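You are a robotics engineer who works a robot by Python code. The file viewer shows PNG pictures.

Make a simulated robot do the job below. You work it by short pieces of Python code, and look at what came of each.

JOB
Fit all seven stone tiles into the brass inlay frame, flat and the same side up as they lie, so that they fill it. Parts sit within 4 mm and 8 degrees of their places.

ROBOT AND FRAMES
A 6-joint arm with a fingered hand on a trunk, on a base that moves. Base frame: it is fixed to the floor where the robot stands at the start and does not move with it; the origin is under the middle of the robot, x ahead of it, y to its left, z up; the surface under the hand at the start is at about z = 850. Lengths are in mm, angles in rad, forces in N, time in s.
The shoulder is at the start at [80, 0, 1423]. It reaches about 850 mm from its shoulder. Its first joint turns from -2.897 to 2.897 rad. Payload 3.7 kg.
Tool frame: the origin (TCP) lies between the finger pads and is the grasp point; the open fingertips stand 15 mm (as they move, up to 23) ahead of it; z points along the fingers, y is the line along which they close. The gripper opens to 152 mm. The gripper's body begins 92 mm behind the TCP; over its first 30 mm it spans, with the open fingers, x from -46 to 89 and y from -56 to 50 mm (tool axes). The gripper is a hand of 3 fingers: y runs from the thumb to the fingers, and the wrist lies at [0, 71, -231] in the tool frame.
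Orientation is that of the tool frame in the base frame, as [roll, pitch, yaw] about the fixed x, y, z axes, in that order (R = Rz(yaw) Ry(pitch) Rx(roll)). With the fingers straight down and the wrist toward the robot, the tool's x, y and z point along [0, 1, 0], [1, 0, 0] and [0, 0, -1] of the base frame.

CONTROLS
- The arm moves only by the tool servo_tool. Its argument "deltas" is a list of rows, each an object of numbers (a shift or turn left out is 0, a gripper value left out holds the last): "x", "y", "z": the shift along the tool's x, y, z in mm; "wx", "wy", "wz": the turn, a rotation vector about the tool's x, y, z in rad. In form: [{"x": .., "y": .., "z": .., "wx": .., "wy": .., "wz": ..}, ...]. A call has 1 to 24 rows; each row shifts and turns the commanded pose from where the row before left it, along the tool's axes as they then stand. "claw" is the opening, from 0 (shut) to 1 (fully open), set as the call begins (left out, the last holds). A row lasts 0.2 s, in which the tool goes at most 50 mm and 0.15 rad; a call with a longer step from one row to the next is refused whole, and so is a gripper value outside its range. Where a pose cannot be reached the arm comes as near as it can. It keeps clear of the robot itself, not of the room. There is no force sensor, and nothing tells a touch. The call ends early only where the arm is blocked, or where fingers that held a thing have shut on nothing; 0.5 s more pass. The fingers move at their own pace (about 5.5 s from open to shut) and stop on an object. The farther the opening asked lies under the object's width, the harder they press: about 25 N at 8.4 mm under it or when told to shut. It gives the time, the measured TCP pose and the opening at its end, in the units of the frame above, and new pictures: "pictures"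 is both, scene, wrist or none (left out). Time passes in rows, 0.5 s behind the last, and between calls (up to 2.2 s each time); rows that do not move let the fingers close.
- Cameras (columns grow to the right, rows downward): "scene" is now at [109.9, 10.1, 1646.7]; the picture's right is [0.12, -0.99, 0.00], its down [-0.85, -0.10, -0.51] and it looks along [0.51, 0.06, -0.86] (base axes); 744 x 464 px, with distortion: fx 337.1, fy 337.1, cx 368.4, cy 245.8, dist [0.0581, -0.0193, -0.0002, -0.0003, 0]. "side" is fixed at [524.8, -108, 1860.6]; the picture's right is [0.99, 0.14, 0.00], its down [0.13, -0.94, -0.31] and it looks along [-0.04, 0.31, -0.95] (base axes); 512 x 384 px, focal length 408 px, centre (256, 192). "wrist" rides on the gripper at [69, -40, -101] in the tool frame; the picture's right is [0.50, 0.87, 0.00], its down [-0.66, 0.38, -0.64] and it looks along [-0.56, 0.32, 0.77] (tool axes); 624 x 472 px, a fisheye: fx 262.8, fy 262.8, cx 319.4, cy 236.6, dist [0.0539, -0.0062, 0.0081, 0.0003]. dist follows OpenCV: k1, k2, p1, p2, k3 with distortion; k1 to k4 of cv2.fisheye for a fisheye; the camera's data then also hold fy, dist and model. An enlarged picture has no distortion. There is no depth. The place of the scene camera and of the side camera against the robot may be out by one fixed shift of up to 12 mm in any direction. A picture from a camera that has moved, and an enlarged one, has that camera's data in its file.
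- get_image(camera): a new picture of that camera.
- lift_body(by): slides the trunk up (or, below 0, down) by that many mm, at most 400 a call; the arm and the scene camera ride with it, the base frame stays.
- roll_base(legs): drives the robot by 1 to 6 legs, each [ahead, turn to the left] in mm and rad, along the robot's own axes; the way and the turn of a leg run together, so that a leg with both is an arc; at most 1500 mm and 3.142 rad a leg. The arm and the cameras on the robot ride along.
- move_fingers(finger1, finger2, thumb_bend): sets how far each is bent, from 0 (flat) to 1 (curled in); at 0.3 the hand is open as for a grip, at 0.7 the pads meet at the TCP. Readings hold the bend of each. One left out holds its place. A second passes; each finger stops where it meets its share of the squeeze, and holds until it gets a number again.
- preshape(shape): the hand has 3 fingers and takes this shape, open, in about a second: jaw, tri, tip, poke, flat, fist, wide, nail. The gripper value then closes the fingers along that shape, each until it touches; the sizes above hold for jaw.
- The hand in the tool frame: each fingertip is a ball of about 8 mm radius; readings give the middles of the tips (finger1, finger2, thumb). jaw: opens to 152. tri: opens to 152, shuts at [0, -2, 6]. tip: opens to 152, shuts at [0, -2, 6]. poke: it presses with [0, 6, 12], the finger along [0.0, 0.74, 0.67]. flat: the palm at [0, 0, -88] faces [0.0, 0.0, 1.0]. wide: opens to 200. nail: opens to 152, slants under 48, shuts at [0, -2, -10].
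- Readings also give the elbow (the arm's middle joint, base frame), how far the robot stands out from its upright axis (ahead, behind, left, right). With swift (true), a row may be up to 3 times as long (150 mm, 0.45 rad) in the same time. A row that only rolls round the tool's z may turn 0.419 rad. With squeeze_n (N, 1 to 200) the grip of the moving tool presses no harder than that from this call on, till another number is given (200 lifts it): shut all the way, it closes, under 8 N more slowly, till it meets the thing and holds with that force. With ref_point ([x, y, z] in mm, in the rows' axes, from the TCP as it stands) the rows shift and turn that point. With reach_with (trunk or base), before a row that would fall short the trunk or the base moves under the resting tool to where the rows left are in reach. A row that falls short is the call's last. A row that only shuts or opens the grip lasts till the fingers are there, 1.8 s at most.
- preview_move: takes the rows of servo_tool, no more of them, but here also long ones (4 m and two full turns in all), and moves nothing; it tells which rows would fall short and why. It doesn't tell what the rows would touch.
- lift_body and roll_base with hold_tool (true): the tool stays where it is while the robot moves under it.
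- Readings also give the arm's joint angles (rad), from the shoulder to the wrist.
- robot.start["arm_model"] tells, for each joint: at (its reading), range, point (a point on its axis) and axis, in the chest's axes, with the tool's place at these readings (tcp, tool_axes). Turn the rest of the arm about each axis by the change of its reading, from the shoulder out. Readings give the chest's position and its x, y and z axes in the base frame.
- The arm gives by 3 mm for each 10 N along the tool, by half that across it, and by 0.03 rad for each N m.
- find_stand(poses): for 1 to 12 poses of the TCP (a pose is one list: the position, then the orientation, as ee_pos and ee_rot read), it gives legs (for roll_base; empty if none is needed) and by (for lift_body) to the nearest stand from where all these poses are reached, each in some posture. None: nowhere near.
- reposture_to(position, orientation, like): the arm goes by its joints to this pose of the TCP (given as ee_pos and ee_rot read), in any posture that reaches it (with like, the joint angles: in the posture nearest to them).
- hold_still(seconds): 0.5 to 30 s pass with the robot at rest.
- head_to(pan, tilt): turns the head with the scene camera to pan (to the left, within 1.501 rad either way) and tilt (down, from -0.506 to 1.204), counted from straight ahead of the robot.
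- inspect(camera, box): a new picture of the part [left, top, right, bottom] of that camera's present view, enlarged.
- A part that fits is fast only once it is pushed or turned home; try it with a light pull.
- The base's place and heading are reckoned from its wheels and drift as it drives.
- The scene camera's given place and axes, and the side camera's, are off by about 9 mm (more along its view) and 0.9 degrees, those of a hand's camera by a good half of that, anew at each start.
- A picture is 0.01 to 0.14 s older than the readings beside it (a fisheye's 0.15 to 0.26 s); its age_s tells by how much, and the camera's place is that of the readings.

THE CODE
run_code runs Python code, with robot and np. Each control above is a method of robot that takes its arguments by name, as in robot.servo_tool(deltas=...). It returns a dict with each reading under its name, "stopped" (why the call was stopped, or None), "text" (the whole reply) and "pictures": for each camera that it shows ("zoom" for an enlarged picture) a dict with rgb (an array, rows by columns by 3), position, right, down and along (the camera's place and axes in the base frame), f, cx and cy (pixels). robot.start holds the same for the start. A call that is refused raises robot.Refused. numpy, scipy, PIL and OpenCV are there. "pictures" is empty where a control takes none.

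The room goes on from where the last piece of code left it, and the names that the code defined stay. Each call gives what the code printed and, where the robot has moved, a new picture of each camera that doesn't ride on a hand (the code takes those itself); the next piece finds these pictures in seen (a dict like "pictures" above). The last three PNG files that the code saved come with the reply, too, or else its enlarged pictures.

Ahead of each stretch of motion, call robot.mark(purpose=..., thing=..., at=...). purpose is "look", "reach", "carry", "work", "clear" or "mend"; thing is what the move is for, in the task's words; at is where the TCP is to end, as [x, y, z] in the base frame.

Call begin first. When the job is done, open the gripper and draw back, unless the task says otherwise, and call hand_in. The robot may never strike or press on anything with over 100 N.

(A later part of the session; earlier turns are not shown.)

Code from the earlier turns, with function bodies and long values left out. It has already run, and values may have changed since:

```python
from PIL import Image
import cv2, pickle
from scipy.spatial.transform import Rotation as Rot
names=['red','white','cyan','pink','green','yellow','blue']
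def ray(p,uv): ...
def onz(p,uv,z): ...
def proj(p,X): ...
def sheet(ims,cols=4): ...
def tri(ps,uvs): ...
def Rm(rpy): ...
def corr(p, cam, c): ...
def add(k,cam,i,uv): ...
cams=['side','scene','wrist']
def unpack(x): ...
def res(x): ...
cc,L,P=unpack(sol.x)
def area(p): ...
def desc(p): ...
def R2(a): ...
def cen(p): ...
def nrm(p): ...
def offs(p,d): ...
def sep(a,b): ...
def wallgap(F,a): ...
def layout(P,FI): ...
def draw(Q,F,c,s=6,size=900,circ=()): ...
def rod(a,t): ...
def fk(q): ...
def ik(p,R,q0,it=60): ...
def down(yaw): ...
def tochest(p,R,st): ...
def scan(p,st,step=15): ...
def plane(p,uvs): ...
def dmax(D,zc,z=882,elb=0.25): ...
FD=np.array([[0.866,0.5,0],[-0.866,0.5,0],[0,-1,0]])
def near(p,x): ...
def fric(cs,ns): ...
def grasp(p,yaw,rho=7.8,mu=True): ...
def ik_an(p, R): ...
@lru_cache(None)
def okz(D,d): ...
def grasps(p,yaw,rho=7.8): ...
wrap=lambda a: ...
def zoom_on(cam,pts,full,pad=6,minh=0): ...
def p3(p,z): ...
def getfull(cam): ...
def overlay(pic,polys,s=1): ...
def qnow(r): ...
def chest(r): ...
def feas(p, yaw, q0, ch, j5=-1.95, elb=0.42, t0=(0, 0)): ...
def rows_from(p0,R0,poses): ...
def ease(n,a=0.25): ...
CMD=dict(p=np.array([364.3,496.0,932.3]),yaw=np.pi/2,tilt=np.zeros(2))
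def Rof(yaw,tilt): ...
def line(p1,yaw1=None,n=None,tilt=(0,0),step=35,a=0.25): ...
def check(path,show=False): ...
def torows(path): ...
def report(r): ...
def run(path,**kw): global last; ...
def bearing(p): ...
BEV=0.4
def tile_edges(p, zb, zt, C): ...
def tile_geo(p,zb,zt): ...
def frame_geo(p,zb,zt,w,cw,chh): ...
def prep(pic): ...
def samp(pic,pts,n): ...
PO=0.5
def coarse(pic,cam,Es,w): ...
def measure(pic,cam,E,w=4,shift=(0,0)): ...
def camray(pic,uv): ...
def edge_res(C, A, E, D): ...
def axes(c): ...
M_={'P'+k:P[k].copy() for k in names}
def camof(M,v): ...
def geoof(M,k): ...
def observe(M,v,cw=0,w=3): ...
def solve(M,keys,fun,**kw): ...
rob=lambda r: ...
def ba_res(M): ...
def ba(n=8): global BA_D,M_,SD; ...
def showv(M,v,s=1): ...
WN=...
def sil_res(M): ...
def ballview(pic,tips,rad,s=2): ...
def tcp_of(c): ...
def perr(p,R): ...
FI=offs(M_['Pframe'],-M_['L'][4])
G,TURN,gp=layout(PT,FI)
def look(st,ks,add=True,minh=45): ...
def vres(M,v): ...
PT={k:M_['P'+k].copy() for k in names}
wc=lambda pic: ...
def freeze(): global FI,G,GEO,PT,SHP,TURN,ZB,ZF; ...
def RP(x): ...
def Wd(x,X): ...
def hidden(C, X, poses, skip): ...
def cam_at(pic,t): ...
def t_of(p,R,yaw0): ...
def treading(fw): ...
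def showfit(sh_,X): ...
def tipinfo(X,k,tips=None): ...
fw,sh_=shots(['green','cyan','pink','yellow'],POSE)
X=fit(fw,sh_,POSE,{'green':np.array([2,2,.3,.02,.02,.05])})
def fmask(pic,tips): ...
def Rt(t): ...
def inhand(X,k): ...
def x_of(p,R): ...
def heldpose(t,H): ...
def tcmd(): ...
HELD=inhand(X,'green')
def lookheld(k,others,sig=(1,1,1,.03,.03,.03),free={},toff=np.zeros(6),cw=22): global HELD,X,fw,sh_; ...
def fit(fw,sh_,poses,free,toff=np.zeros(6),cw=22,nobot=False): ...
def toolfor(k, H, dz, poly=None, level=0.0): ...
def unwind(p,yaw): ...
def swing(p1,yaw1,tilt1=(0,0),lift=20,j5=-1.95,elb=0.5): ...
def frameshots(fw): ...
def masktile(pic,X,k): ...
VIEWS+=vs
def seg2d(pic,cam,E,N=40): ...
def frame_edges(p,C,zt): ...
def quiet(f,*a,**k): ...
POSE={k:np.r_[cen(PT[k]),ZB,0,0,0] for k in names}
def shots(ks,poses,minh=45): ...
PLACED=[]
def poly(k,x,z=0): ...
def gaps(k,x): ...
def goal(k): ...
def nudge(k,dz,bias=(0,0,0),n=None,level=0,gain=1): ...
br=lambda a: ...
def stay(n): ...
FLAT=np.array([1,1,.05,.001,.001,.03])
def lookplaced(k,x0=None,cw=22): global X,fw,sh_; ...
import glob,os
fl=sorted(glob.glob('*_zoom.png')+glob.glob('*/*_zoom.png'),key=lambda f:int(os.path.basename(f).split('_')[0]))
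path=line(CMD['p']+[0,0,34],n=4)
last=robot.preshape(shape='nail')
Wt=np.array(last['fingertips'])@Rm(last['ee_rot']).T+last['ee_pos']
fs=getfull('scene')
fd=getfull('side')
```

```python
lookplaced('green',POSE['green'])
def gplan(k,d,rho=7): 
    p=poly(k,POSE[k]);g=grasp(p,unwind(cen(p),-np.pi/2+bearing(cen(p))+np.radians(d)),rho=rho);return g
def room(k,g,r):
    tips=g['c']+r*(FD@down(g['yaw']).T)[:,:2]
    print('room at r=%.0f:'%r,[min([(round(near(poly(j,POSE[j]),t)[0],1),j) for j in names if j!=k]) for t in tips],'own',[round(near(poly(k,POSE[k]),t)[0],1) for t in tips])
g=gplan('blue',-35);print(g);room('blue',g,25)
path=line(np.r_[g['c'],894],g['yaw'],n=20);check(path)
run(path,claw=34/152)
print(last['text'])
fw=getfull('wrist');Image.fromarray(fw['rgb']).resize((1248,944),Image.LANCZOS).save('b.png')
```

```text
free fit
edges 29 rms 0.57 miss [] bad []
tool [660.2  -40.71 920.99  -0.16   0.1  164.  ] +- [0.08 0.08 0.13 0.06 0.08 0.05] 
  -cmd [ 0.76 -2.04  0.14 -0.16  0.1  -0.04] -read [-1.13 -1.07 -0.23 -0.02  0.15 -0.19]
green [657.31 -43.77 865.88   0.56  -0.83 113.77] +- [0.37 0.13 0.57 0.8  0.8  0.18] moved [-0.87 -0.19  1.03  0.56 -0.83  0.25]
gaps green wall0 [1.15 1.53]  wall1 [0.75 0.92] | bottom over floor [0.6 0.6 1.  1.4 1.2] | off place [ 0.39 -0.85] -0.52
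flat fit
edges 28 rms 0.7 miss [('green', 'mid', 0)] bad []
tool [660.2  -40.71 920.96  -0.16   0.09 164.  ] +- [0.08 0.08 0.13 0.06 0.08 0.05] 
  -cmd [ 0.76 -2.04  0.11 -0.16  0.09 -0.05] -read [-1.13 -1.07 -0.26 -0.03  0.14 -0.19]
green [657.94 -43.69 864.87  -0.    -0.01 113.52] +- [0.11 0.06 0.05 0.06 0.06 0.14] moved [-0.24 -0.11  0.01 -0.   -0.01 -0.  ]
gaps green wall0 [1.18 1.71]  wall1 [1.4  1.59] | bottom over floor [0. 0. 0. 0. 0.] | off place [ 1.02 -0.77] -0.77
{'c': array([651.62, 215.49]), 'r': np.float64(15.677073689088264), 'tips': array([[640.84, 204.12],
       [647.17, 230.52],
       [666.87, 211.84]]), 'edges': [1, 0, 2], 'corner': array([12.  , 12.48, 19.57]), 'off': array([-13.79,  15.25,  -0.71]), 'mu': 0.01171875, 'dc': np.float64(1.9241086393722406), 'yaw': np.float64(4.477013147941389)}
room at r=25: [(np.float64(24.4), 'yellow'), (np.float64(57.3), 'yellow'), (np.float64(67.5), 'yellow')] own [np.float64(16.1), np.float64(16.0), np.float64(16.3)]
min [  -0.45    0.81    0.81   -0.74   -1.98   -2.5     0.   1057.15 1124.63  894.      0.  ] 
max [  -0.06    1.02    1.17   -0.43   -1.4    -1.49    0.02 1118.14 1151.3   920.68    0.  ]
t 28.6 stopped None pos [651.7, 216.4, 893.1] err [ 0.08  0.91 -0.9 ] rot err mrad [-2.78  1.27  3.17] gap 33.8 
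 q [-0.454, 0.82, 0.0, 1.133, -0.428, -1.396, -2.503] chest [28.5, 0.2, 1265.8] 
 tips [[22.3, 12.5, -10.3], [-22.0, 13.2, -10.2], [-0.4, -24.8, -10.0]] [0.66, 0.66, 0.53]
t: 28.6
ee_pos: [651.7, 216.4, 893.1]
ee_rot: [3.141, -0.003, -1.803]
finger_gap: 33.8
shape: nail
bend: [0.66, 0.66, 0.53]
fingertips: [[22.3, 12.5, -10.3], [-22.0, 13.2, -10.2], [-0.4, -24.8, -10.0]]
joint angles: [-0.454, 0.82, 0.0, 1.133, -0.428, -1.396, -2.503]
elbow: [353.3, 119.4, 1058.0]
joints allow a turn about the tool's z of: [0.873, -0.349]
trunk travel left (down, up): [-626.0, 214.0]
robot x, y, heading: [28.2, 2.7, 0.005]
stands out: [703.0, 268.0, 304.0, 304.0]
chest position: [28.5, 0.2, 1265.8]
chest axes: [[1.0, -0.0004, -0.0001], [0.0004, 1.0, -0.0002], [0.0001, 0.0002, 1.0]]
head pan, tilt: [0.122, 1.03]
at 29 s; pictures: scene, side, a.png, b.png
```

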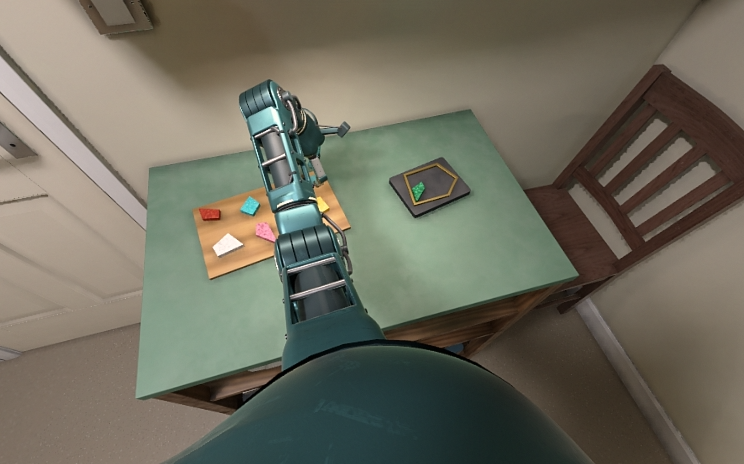

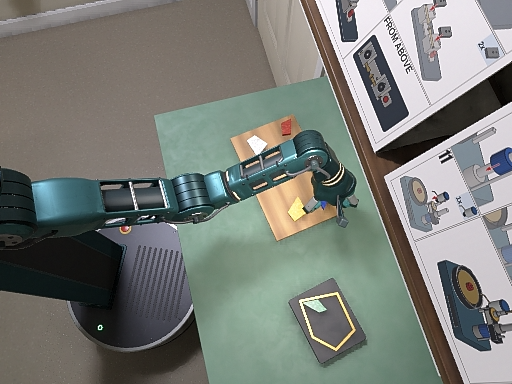

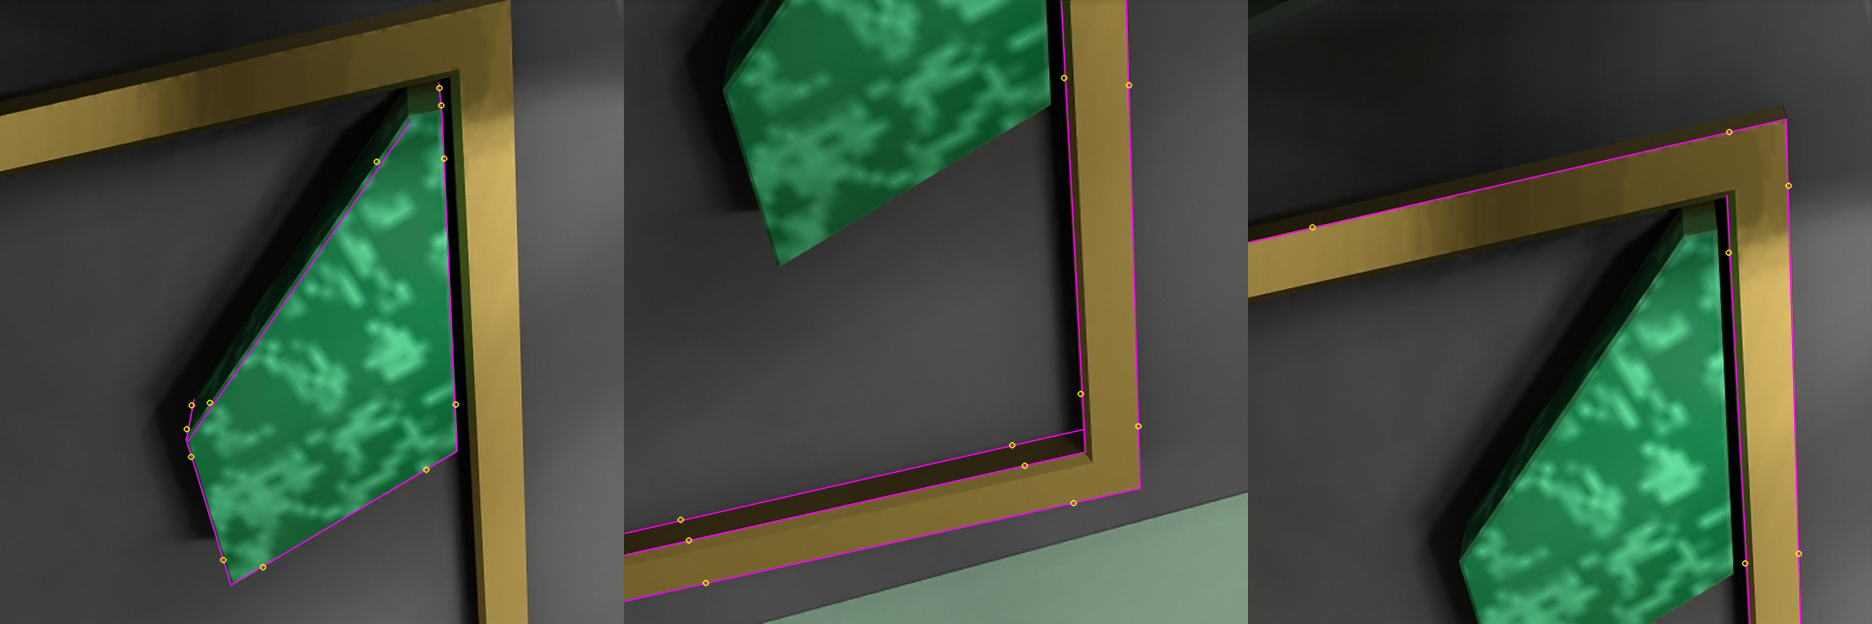

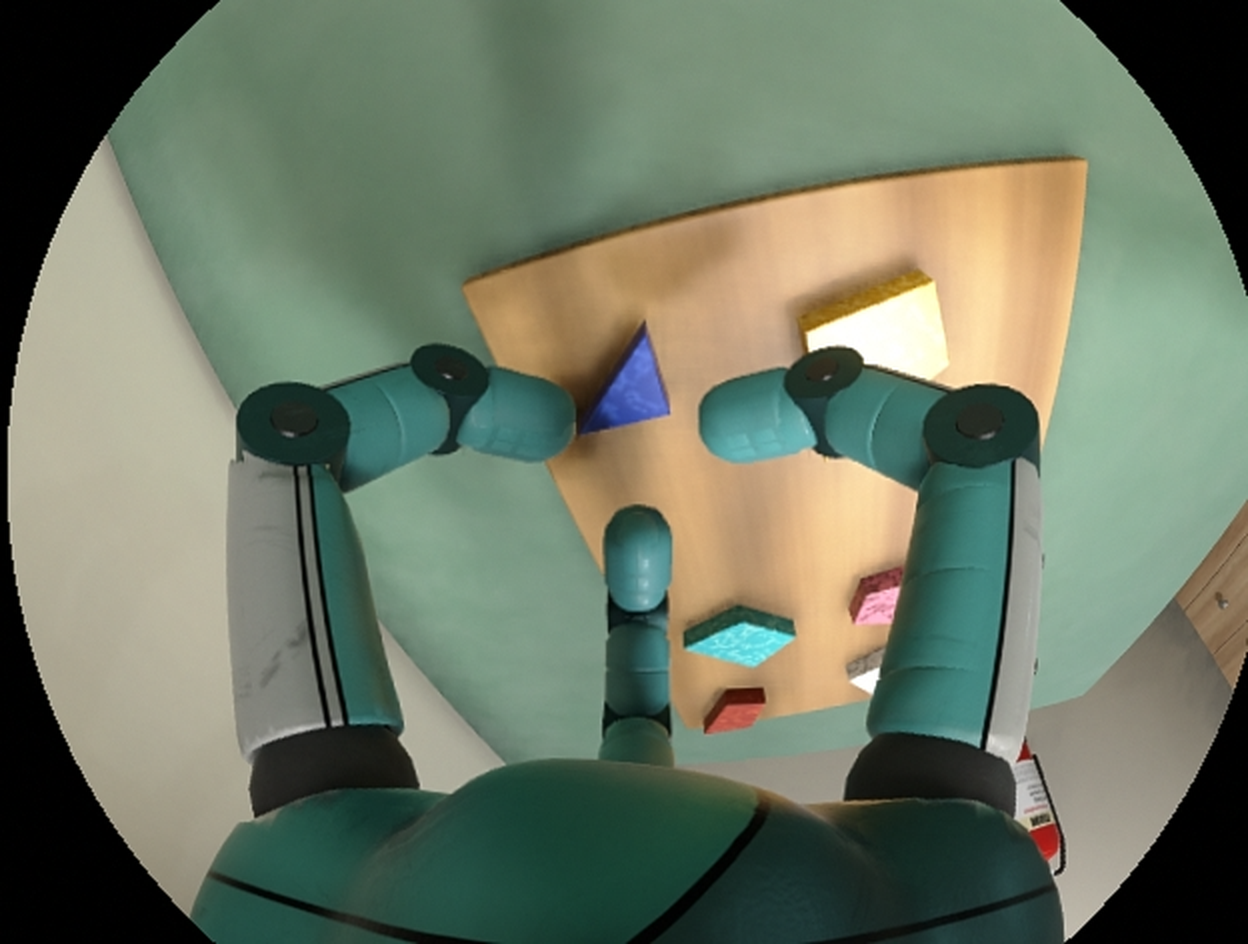

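```python
for nm,i,uv in[('f1 distal',0,(822,368)),('f1 mid',0,(981,420)),('th distal',2,(452,367)),('th mid',2,(294,420))]:
    c=wc(fw);d=ray(c,np.array(uv)/2)[0];n=np.cross(FD[i],[0,0,1]);n*=np.sign(n@c['position']);Xx=c['position']+d*(9-n@c['position'])/(n@d);print(nm,Xx@FD[i],Xx[2])
def fmask(pic,tips):
    c=wc(pic);H,W=pic['rgb'].shape[:2];uv=np.stack(np.meshgrid(np.arange(0,W,4)+2,np.arange(0,H,4)+2),-1);D=ray(c,uv.reshape(-1,2));m=np.zeros(len(D),bool)
    for i,t in enumerate(np.array(tips)):
        r=t@FD[i];j1=t+FD[i]*22+[0,0,-5];j2=FD[i]*(63+0.5*(r-25))+[0,0,-45];j3=FD[i]*40+[0,0,-86]
        for a,b,r0,r1 in((t,j1,9.7,11),(j1,j2,11,12),(j2,j3,12,12)):
            for s in np.linspace(0,1,8):
                X=a+(b-a)*s-c['position'];m|=(np.linalg.norm(np.cross(D,X),axis=1)<r0+(r1-r0)*s)&(D@X>0)
    pic['mask']=cv2.resize(m.reshape(uv.shape[:2]).astype(np.uint8),(W,H),interpolation=cv2.INTER_NEAREST)>0
fw,sh_=shots(['blue','cyan','red','yellow'],POSE,minh=35)
ps=dict(POSE);ps['yellow']=POSE['yellow']+[1,-2,0,0,0,0]
X=fit(fw,sh_,ps,{'yellow':FLAT*[4,4,1,1,1,5]},cw=30)
Image.fromarray(showfit(sh_,X)).save('a.png')
Wt=np.array(last['fingertips'])@Rt(X['t']).T+X['t'][:3]
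fs=getfull('scene');fd=getfull('side')
zs=zoom_on('scene',Wt[2:],fs,minh=14);zd=zoom_on('side',Wt,fd,minh=18)
Image.fromarray(sheet([br(zs['rgb']),br(zd['rgb'])],2)).save('b.png')
def farfit(ks,free=FLAT):
    out=[];vs=[dict(pic=zoom_on(c,p3(M_['Pframe'],ZF+5),getfull(c),pad=2),cam=c,st='x'+c) for c in('side','scene')]
    Y={k:POSE[k].copy() for k in ks};Y.update(frame=np.zeros(6),sxside=np.zeros(6),sxscene=np.zeros(6))
    for it in range(3):
        O=[]
        for v in vs:
            cam=camof({**M_,**Y},v);sf=(0,0)
            for k in ['frame']+ks:
                C=(cam['position']-Y[k][:3])@RP(Y[k]);es=frame_edges(M_['Pframe'],C,ZF+5) if k=='frame' else tile_edges(SHP[k],0,10,C)
                if k=='frame' and it==0: sf=coarse(v['pic'],cam,[GEO[k][a][i] for a,i,_ in es if a=='otop'],10)
                for a,i,sg in es:
                    E=Wd(Y[k],GEO[k][a][i])
                    if a in('bot','vert','ibot','obot') or hidden(cam['position'],np.linspace(E[0],E[1],12)[1:-1],{j:Y[j] for j in ks+['frame']},k).any(): continue
                    m=measure(v['pic'],cam,E,2.5 if it==0 else 1.5,sf)
                    if m: O.append((v,k,a,i,np.hypot(sg,0.12),camray(v['pic'],m[0])))
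        def f(Y):
            cs={v['st']:camof({**M_,**Y},v) for v in vs}
            r=edge_res(np.array([cs[o[0]['st']]['position'] for o in O]),np.array([axes(cs[o[0]['st']]) for o in O]),np.array([Wd(Y[o[1]],GEO[o[1]][o[2]][o[3]]) for o in O]),np.array([o[5] for o in O]))
            return np.concatenate([rob(r/np.array([o[4] for o in O])[:,None]).ravel()]+[Y[s]/[2,2,2,.001,.001,.002] for s in('sxside','sxscene')]+[(Y[k]-POSE[k])/free for k in ks])
        Y,sd_,s_=solve(Y,ks+['sxside','sxscene'],f)
    for k in ks: gaps(k,Y[k])
    return Y,sheet([overlay(camof({**M_,**Y},v),[Wd(Y[k],p3(SHP[k],9.6)) for k in ks],1.5) for v in vs],2)
Y,im=farfit(['green'],np.array([1,1,1,.001,.001,.03]));Image.fromarray(im).save('c.png')
```

```text
f1 distal 46.49296094365458 -15.572873864042208
f1 mid 64.8348545219476 -45.449465896661884
th distal 47.08565008552246 -16.65809566326662
th mid 64.59163402619897 -46.60056421693224
edges 20 rms 0.71 miss [('blue', 'mid', 1)] bad []
tool [652.21 212.56 893.26  -0.22   0.21 256.29] +- [0.16 0.2  0.25 0.05 0.09 0.05] 
  -cmd [ 0.59 -2.93 -0.74 -0.22  0.21 -0.25] -read [ 0.95 -2.27 -1.41 -0.07  0.03 -0.46]
yellow [588.52 184.28 857.91   0.    -0.01  -1.42] +- [0.2  0.16 0.05 0.06 0.06 0.17] moved [ 0.61 -2.69 -0.    0.   -0.01 -1.42]
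gaps green wall0 [1.39 1.53]  wall1 [0.57 0.72] | bottom over floor [0.9 0.9 0.9 0.9 0.9] | off place [ 0.33 -0.93] -0.14
at 29 s; pictures: a.png, b.png
```

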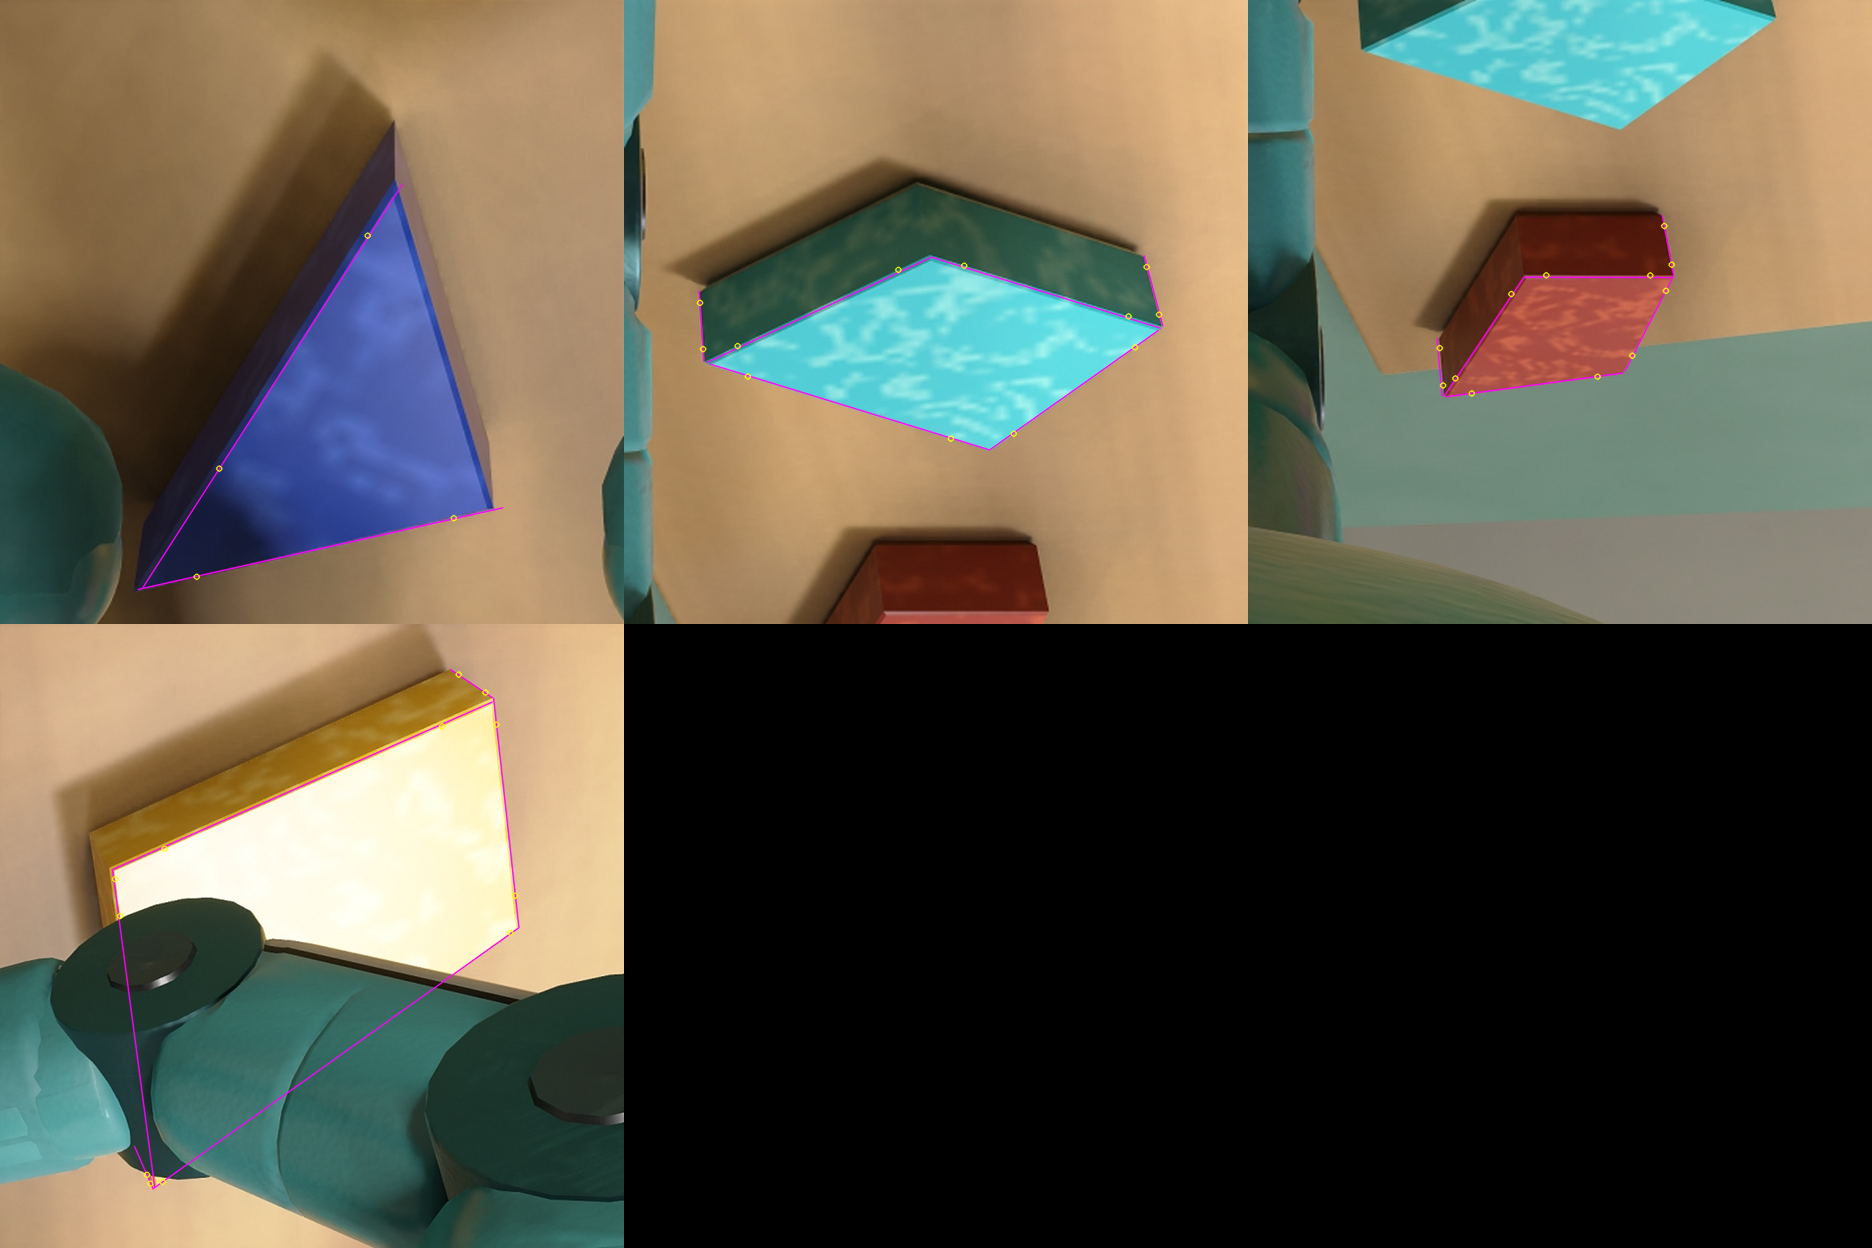

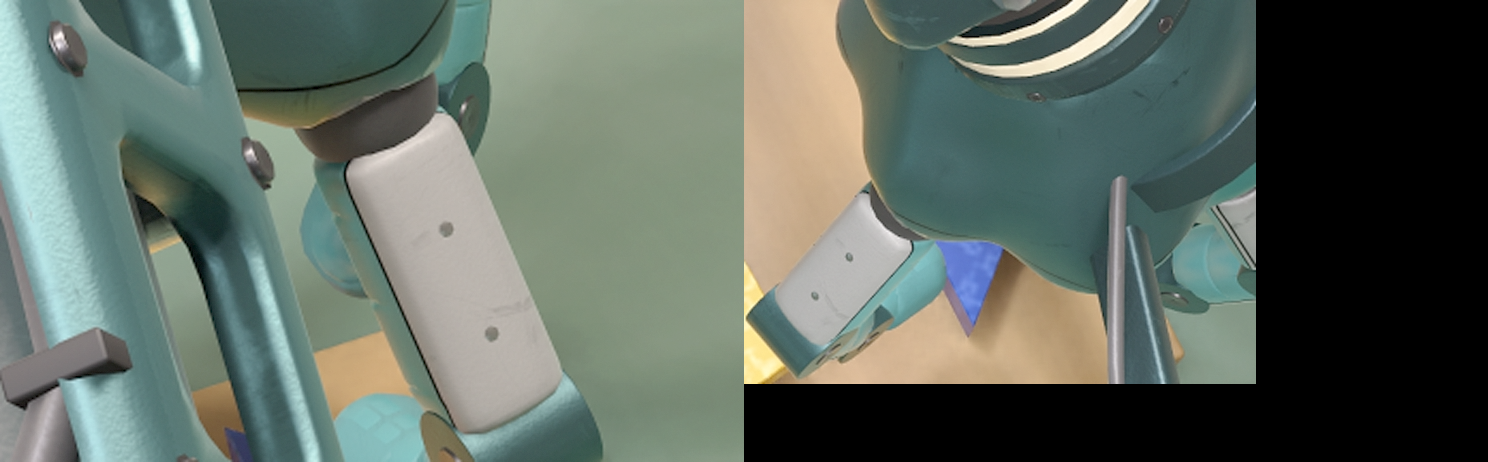

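```python
def bevpx(pic,cam,E):
    e=E[1]-E[0];e=e/np.linalg.norm(e);o=(np.cross(e,[0,0,1])-[0,0,1])*BEV/2;a,b,c=proj(cam,np.array([E[0],E[1],E.mean(0)+o]));u=(b-a)/np.linalg.norm(b-a)
    return abs(u[0]*(c-a)[1]-u[1]*(c-a)[0])
def measure(pic,cam,E,w=4,shift=(0,0),pair=False):
    s=seg2d(pic,cam,E)
    if not s: return None
    pts,n,l=s;pts=pts+shift;o=np.arange(-w-1,w+1.01,0.25);dl=bevpx(pic,cam,E) if pair else 0
    sm=lambda d:samp(pic,pts[:,None]+(o+d)[None,:,None]*n,n)
    M=(np.sqrt(sm(dl))+np.sqrt(sm(-dl)))**2/2 if dl>1.5 else sm(0)
    u=np.linalg.norm(pts-pts[0],axis=1);u/=u[-1];g=np.arange(-w,w+0.1,0.5);A,B=[x.ravel() for x in np.meshgrid(g,g)]
    I=np.round((A[:,None]+(B-A)[:,None]*u+w+1)*4).astype(int);sc_=np.sqrt(M[np.arange(len(u)),I]).mean(1)*(1-0.1*(A*A+B*B)/(2*w*w));j=sc_.argmax()
    K=np.clip(I[j][:,None]+np.arange(-4,5),0,len(o)-1);V=M[np.arange(len(u))[:,None],K];pk=V.max(1);ok=(pk>max(1.5,0.3*np.percentile(pk,75)))&(V.argmax(1)>0)&(V.argmax(1)<8)
    if ok.sum()<8: return None
    Vw=np.maximum(V-0.75*pk[:,None],1e-6);y=(Vw*o[K]).sum(1)/Vw.sum(1)
    for _ in range(3):
        if np.ptp(u[ok])<0.05: return None
        c=np.polyfit(u[ok],y[ok],1);ok&=np.abs(np.polyval(c,u)-y)<0.6
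        if ok.sum()<8: return None
    ii=np.where(ok)[0];ii=ii[[len(ii)//8,-1-len(ii)//8]]
    return pts[ii]+np.polyval(c,u[ii])[:,None]*n+PO,ok.sum()/40*min(1,l/50)*(2 if dl>1.5 else 1)
def tile_edges(p,zb,zt,C):
    n=nrm(p);dist=((C[:2]-p)*n).sum(1);o=[]
    for i in range(len(p)):
        el=np.degrees(np.arctan2(dist[i],C[2]-zt))
        if el>9: o+=[('mid',i,0.2),('bot',i,0.3)]
        elif el>-20: o+=[('mid',i,0.22)]
        elif el>-45: o+=[('low',i,0.08)]
        else: o+=[('up',i,0.08)]
        if dist[i]*dist[i-1]<0 and max(dist[i],dist[i-1])>0.15*(C[2]-zt): o+=[('vert',i,0.15)]
    return o
def observe(M,v,cw=0,w=3):
    cam=camof(M,v);v['obs']=[]
    for k in v['objs']:
        g=geoof(M,k);es=frame_edges(M['Pframe'],cam['position'],M['L'][3]) if k=='frame' else tile_edges(M['P'+k],*M['L'][:2],cam['position'])
        s=coarse(v['pic'],cam,[g[a][i] for a,i,_ in es if a!='bot'],cw) if cw else (0,0)
        for a,i,sg in es:
            m=measure(v['pic'],cam,g[a][i],min(w,2.5) if a=='bot' else w,s,a=='mid')
            if m:
                mmpx=np.linalg.norm(g[a][i].mean(0)-cam['position'])/v['pic']['f']
                v['obs'].append((k,a,i,np.hypot(sg,0.4*mmpx)/m[1]**0.7,m[0]))
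def hidden(C,X,poses,skip):
    h=np.zeros(len(X),bool);ZR=M_['L'][3]
    for k,x in poses.items():
        if k=='frame':
            bodies=[(np.array([M_['Pframe'][i],M_['Pframe'][(i+1)%5],FI[(i+1)%5],FI[i]]),ZR-5,ZR-0.4) for i in range(5)] if skip!='frame' else []
        else: bodies=[(SHP[k],0,9.6)] if k!=skip else []
        c=(C-x[:3])@RP(x);Y=(X-x[:3])@RP(x)
        for p,z0,z1 in bodies:
            mg=0.5 if (skip=='frame' or x[2]>ZF+1.5) else 0
            N=np.vstack([p3(nrm(p),0),[0,0,1],[0,0,-1]]);H=np.r_[(nrm(p)*p).sum(1)+mg,z1-0.1,-z0]
            a=Y@N.T-H;b=(c-Y)@N.T;t=-a/np.where(np.abs(b)<1e-9,1e-9,b)
            h|=np.maximum(np.where(b<0,t,-9).max(1),0)<np.minimum(np.where(b>0,t,9).min(1),1)
    return h
def fit(fw,sh_,poses,free,toff=None,cw=22,nobot=False,held=None):
    t0=treading(fw)+(TOFF if toff is None else toff);X={'t':t0.copy(),**{k:poses[k].copy() for k in poses}}
    for it,(c_,w_) in enumerate([(cw,7),(0,8),(0,5),(0,3.5)]):
        O=[];miss=[]
        for s in sh_:
            k=s['k'];cam=cam_at(s['pic'],X['t']);C=(cam['position']-X[k][:3])@RP(X[k]);s['obs']=[]
            es=frame_edges(M_['Pframe'],C,M_['L'][3]) if k=='frame' else tile_edges(SHP[k],0,10,C);Es=[]
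            for a,i,sg in es:
                if a=='bot' and (nobot or it<3): continue
                if a in('obot','ibot') and it<2: continue
                E=Wd(X[k],GEO[k][a][i]);Y=np.linspace(E[0],E[1],40);v=~hidden(cam['position'],Y,{j:X[j] for j in poses},k)
                uv=proj(cam,Y);v&=(uv>0).all(1)&(uv<624).all(1)
                for r in np.split(np.arange(40),np.where(np.diff(v))[0]+1):
                    if v[r[0]] and len(r)>=5 and seg2d(s['pic'],cam,Y[r[[0,-1]]]): Es.append((a,i,sg,Y[r[[0,-1]]]))
            if c_ and len({e[1] for e in Es if e[0]!='vert'})<2: continue
            sf=coarse(s['pic'],cam,[e[3] for e in Es],c_) if c_ else (0,0)
            for a,i,sg,E in Es:
                mmpx=np.linalg.norm(E.mean(0)-cam['position'])/s['pic']['f']
                m=measure(s['pic'],cam,E,min(w_,max(2.5,round(w_*0.13/mmpx*2)/2)),sf,a=='mid')
                if m:
                    o=(k,a,i,np.hypot(sg,0.4*mmpx)/m[1]**0.7,m[0]);s['obs'].append(o);O.append(o+(camray(s['pic'],m[0]),))
                elif a in('low','up','mid','otop'): miss.append((k,a,i))
        D=np.array([o[5] for o in O]);Sg=np.array([o[3] for o in O]);E0=np.array([GEO[o[0]][o[1]][o[2]] for o in O]);ks=np.array([o[0] for o in O])
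        def raw(X):
            cam=cam_at(fw,X['t']);E=E0.copy()
            for k in set(ks): E[ks==k]=Wd(X[k],E0[ks==k])
            return edge_res(np.tile(cam['position'],(len(O),1)),np.tile(axes(cam),(len(O),1,1)),E,D)
        def hp(X):
            if held is None: return []
            H=inhand(X,held[0]);return [np.r_[H[0]-held[1][0],Rot.from_matrix(H[1]@held[1][1].T).as_rotvec()]/held[2]]
        f=lambda X:np.concatenate([rob(raw(X)/Sg[:,None]/(3 if it<2 else 1)).ravel(),(X['t']-t0)/[1.5,1.5,1.5,.003,.003,.005]]+[(X[k]-poses[k])/free[k] for k in free]+hp(X))
        X,sd_,s_=solve(X,['t']+list(free),f,n=25)
    rr=raw(X);print('edges',len(O),'rms',np.sqrt(np.mean((rr/Sg[:,None])**2)).round(2),'miss',miss,'bad',[(o[0],o[1],o[2],r.round(2).tolist()) for o,r in zip(O,rr) if np.abs(r).max()>2.5*o[3]])
    sc6=np.array([1,1,1,57.3,57.3,57.3])
    print('tool',X['t']*sc6,'+-',sd_['t'][:3],'\n  -cmd',(X['t']-tcmd())*sc6,'-read',(X['t']-treading(fw))*sc6)
    for k in free:
        if free[k][2]>0.1 or k not in PLACED: print(k,X[k]*sc6,'+-',sd_[k]*sc6,'moved',(X[k]-poses[k])*sc6)
    return X
TOFF=np.array([0.3,-1.2,0,0,0,0])
def refresh():
    global PT,SHP,FI,G,TURN,ZB,ZF,GEO
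    old=dict(PT);PT={k:M_['P'+k].copy() for k in names};SHP={k:PT[k]-cen(PT[k]) for k in names};F0=FI;FI=offs(M_['Pframe'],-M_['L'][4]);G,TURN,gp=layout(PT,FI)
    ZB=M_['L'][1]-10;ZF=M_['L'][3]-4.05;GEO={k:tile_geo(SHP[k],0,10) for k in names};GEO['frame']=geoof(M_,'frame')
    for c in cams: cc[c]=M_['c'+c]
    for k in names:
        if k in PLACED: POSE[k][:2]+=cen(FI)-cen(F0);POSE[k][2]=ZF
        else: POSE[k][:2]+=cen(PT[k])-cen(old[k]);POSE[k][2]=ZB
    print('gaps',gp[[0,20,44]],'L',M_['L'],'wrist cam',corr(WN,0,M_['cwrist'])['position'],M_['cwrist'][3:]*1000)
NST=[5]
def refine(ks):
    st='wrist%d'%NST[0];NST[0]+=1;vs=[dict(pic=s['pic'],cam='wrist',st=st,objs=[s['k']]) for s in sh_ if s['k'] in ks]
    for v in vs: observe(M_,v,cw=40,w=5)
    VIEWS.extend(vs);quiet(ba,15)
    for v in vs: observe(M_,v,cw=10,w=5)
    quiet(ba,15)
    for v in vs: observe(M_,v,w=4)
    quiet(ba,10);refresh()
    for v in vs:
        if v['obs']: vres(M_,v)
POSE['yellow']=np.r_[X['yellow'][:2],ZB,0,0,X['yellow'][5]];POSE['green']=np.array([657.3,-43.78,0,0,0,np.radians(113.9)])
for v in VIEWS:
    if v['objs']!=['frame']: observe(M_,v,w=4 if v['st'] in('wrist2','wrist3') else 2.5)
refine(['blue','cyan','red'])
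X=fit(fw,sh_,POSE,{'yellow':FLAT},cw=30);POSE['yellow']=np.r_[X['yellow'][:2],ZB,0,0,X['yellow'][5]]
Image.fromarray(showfit(sh_[:3],X)).save('a.png')
```

```text
gaps [0.42 0.54 0.8 ] L [858.51 868.49 865.19 870.38   5.78   0.83   1.25] wrist cam [  69.13  -38.85 -103.97] [-8.39 -6.85 -6.99]
wrist5 blue.low0(0.00,-0.02) blue.mid1(-0.47,-0.44) blue.mid2(0.09,0.03) blue.bot2(0.08,0.01)
wrist5 cyan.up0(0.03,-0.02) cyan.mid1(-0.04,-0.07) cyan.bot1(0.08,0.06) cyan.vert1(0.07,0.08) cyan.mid2(-0.05,-0.06) cyan.bot2(0.10,0.07) cyan.up3(0.05,0.00) cyan.vert3(-0.08,-0.07)
wrist5 red.up0(-0.05,-0.04) red.vert0(-0.23,-0.22) red.low1(-0.08,-0.03) red.mid2(0.06,0.06) red.bot2(-0.04,-0.08) red.vert2(-0.00,0.00) red.mid3(-0.08,-0.10) red.bot3(-0.22,-0.25)
edges 28 rms 0.5 miss [] bad []
tool [651.71 213.32 893.56  -0.22   0.17 256.23] +- [0.08 0.17 0.24] 
  -cmd [ 0.08 -2.17 -0.44 -0.22  0.17 -0.3 ] -read [ 0.45 -1.51 -1.11 -0.06 -0.02 -0.52]
yellow [588.13 184.79 858.48   0.    -0.01  -1.46] +- [0.13 0.15 0.05 0.06 0.06 0.17] moved [-0.36 -0.13 -0.01  0.   -0.01 -0.04]
at 29 s; pictures: a.png
```

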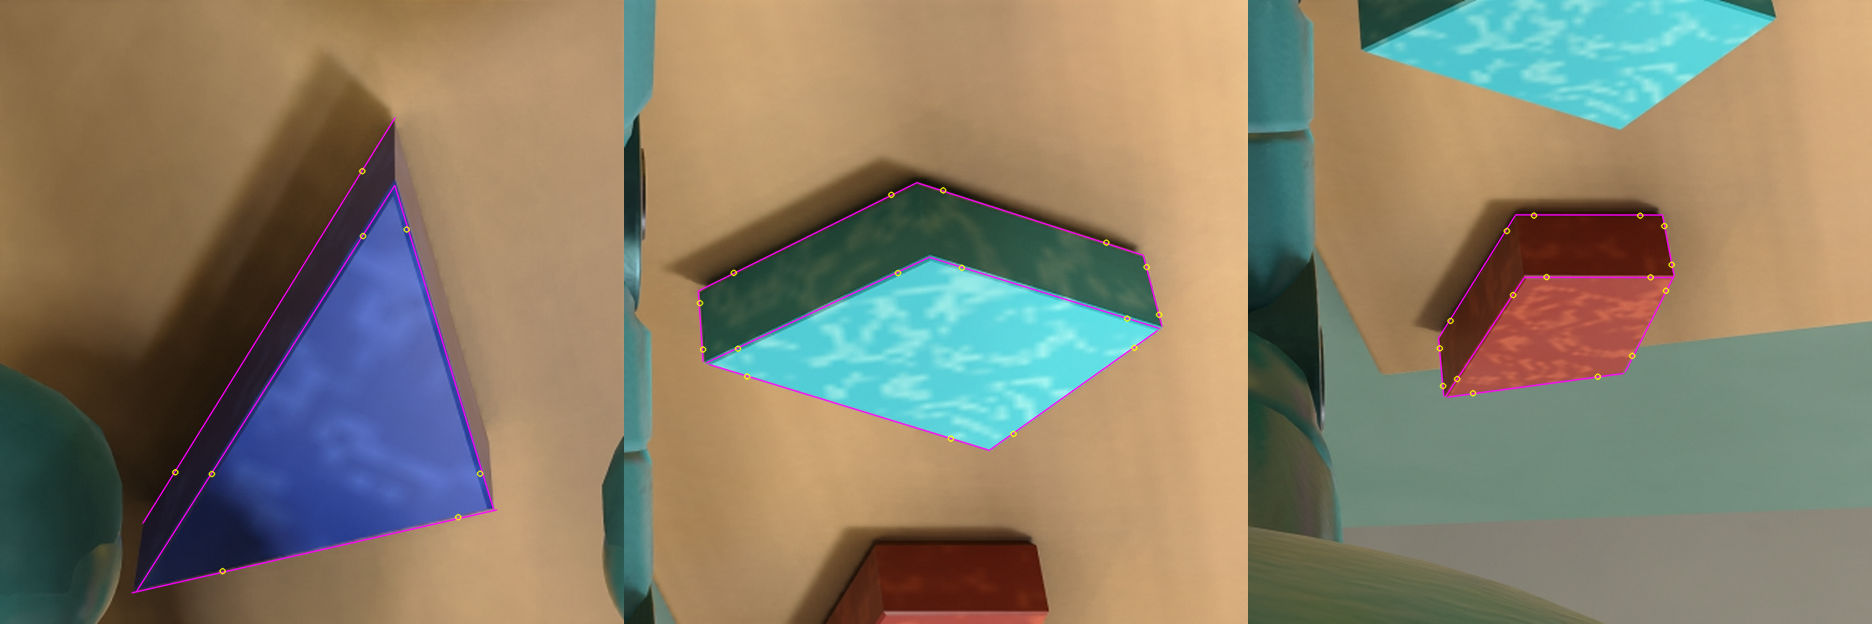

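```python
def descend(k,g,depth=4.5,n=6):
    tgt=np.r_[g['c'],ZB+10-depth,0,0,g['yaw']];d=tgt-X['t'];print('move',d*[1,1,1,57.3,57.3,57.3])
    path=line(CMD['p']+d[:3],CMD['yaw']+d[5],n=n,tilt=CMD['tilt']+d[3:5]);return path
g=grasp(poly('blue',POSE['blue']),g['yaw'],rho=7.5);path=descend('blue',g);check(path)
run(path,claw=28/152)
fw,sh_=shots(['blue','cyan','red','yellow'],POSE,minh=40);X=fit(fw,sh_,POSE,{},cw=30);tipinfo(X,'blue');print('TCP under top',ZB+10-X['t'][2],'centre off',X['t'][:2]-g['c'])
Image.fromarray(showfit(sh_[:3],X)).save('a.png')
```

```text
move [ -0.11   2.88 -29.57   0.22  -0.17   0.3 ]
min [  -0.46    0.8     1.07   -0.43   -1.39   -2.5     0.   1052.38 1094.92  864.43    0.02] 
max [  -0.45    0.82    1.13   -0.43   -1.31   -2.46    0.01 1058.23 1122.51  891.89    0.27]
t 30.2 stopped None pos [652.2, 216.6, 863.0] err [ 0.68 -1.78 -1.43] rot err mrad [ 1.   -2.93 -3.16] gap 27.8 
 q [-0.456, 0.792, 0.0, 1.075, -0.433, -1.311, -2.459] chest [28.4, -0.0, 1265.8] 
 tips [[19.0, 10.5, -9.9], [-19.4, 11.1, -9.8], [-0.4, -22.1, -9.3]] [0.69, 0.69, 0.55]
edges 21 rms 0.4 miss [] bad []
tool [651.67 216.23 865.26   0.15  -0.07 256.73] +- [0.06 0.07 0.12] 
  -cmd [ 0.15 -2.14  0.82 -0.07  0.09 -0.11] -read [-0.38 -0.06  0.63 -0.24  0.15  0.04]
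  tip: edge 1 rho 12.67 corner 13.9 h 16.61  to top edge 14.29
  tip: edge 0 rho 13.39 corner 14.3 h 16.61  to top edge 14.93
  tip: edge 2 rho 13.43 corner 20.0 h 16.08  to top edge 14.74
TCP under top 3.2352416054883406 centre off [0.07 0.03]
at 30 s; pictures: scene, side, a.png
```

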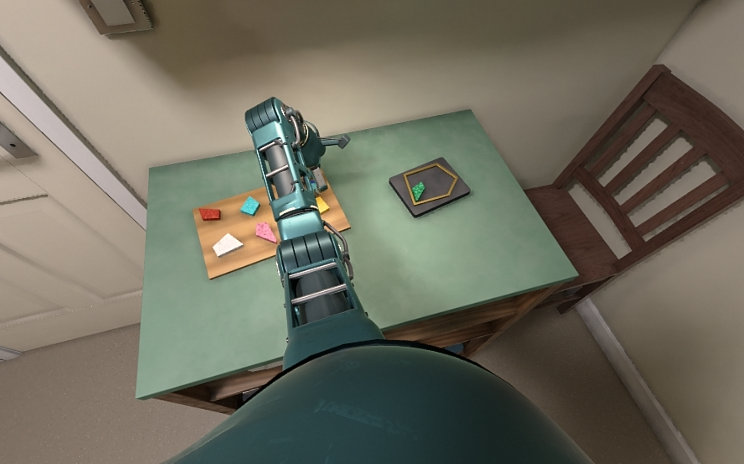

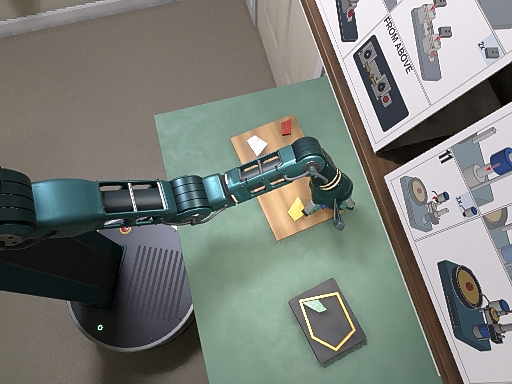

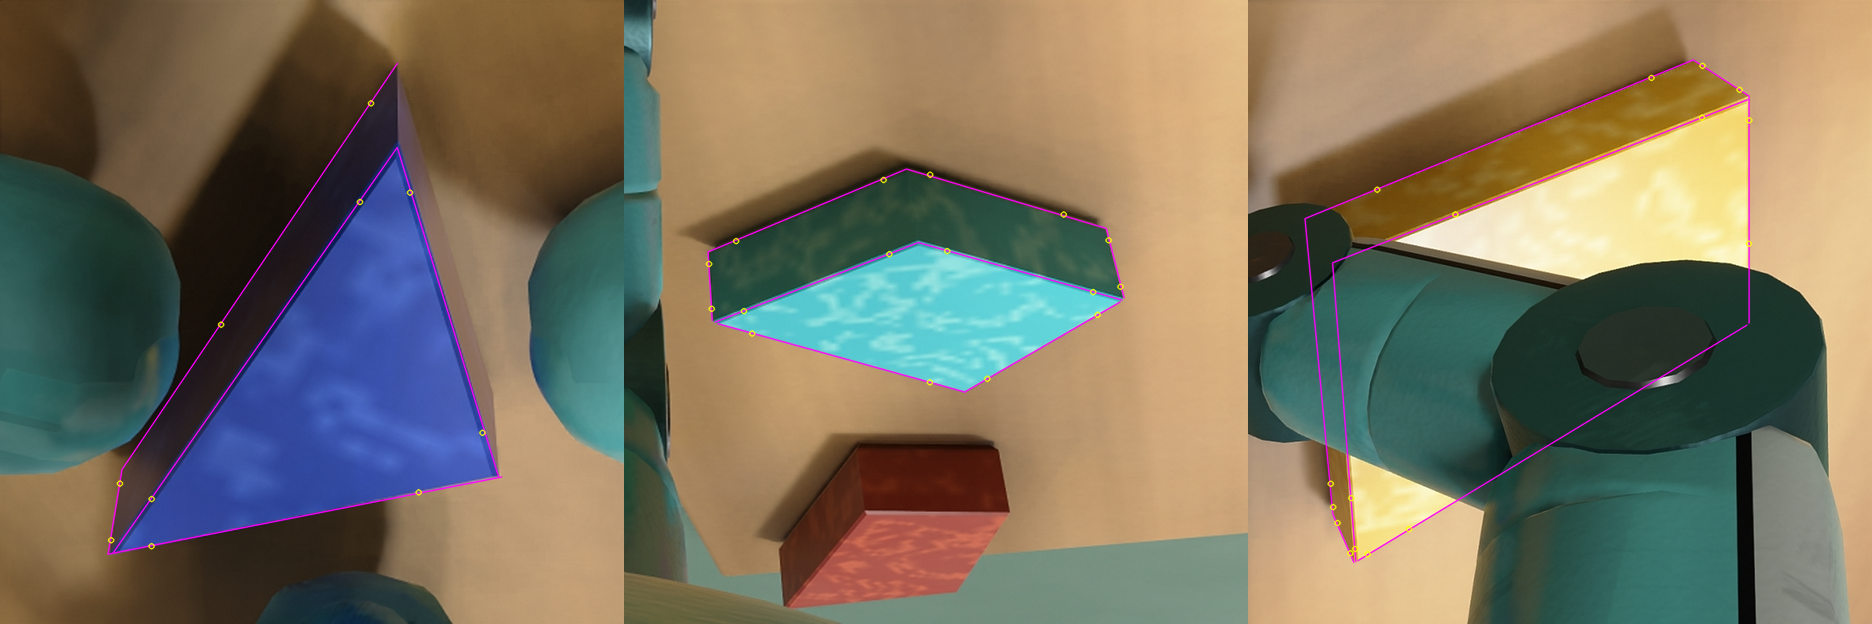

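```python
def closeon(k,g,depth=4.6,others=[],n=6,sq=5):
    global X,fw,sh_,HELD,HELD0
    d=np.r_[g['c'],ZB+10-depth]-X['t'][:3]
    path=line(CMD['p']+d,n=1);path+=path[-1:]*n
    run(path,claw=0,squeeze_n=sq);afterclose(k,others)
def afterclose(k,others):
    global X,fw,sh_,HELD,HELD0
    fw,sh_=shots([k]+others,POSE,minh=40);X=fit(fw,sh_,POSE,{k:np.array([2,2,.12,.005,.005,.08])},cw=35);tipinfo(X,k);print('TCP under top',ZB+10-X['t'][2])
    HELD=HELD0=inhand(X,k);print('in hand',HELD[0]);Image.fromarray(showfit(sh_[:3],X)).save('a.png')
closeon('blue',g,others=['cyan','yellow'])
```

```text
t 31.7 stopped None pos [651.9, 217.1, 862.3] err [ 0.45 -1.25 -0.77] rot err mrad [-5.48  2.92 -2.15] gap 14.2 
 q [-0.457, 0.803, 0.0, 1.051, -0.44, -1.309, -2.457] chest [28.3, -0.1, 1265.8] 
 tips [[13.6, 7.9, -9.4], [-11.8, 6.5, -10.2], [-0.1, -15.0, -9.9]] [0.72, 0.73, 0.59]
edges 21 rms 0.4 miss [] bad []
tool [651.75 216.71 863.57  -0.26   0.23 256.75] +- [0.17 0.08 0.22] 
  -cmd [ 0.3  -1.64  0.5  -0.26  0.23 -0.09] -read [-0.39 -0.51 -0.6  -0.2   0.12  0.04]
blue [654.   216.04 858.5    0.09  -0.2    1.78] +- [0.16 0.24 0.12 0.27 0.27 0.23] moved [ 0.46  0.02  0.01  0.09 -0.2   1.78]
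  tip: edge 1 rho 6.97 corner 10.9 h 14.63  to top edge 8.36
  tip: edge 0 rho 5.30 corner 12.7 h 15.22  to top edge 7.44
  tip: edge 2 rho 5.94 corner 19.9 h 14.89  to top edge 7.70
TCP under top 4.921421585795542
in hand [ 0.11 -2.36  5.06]
at 32 s; pictures: scene, side, a.png
```

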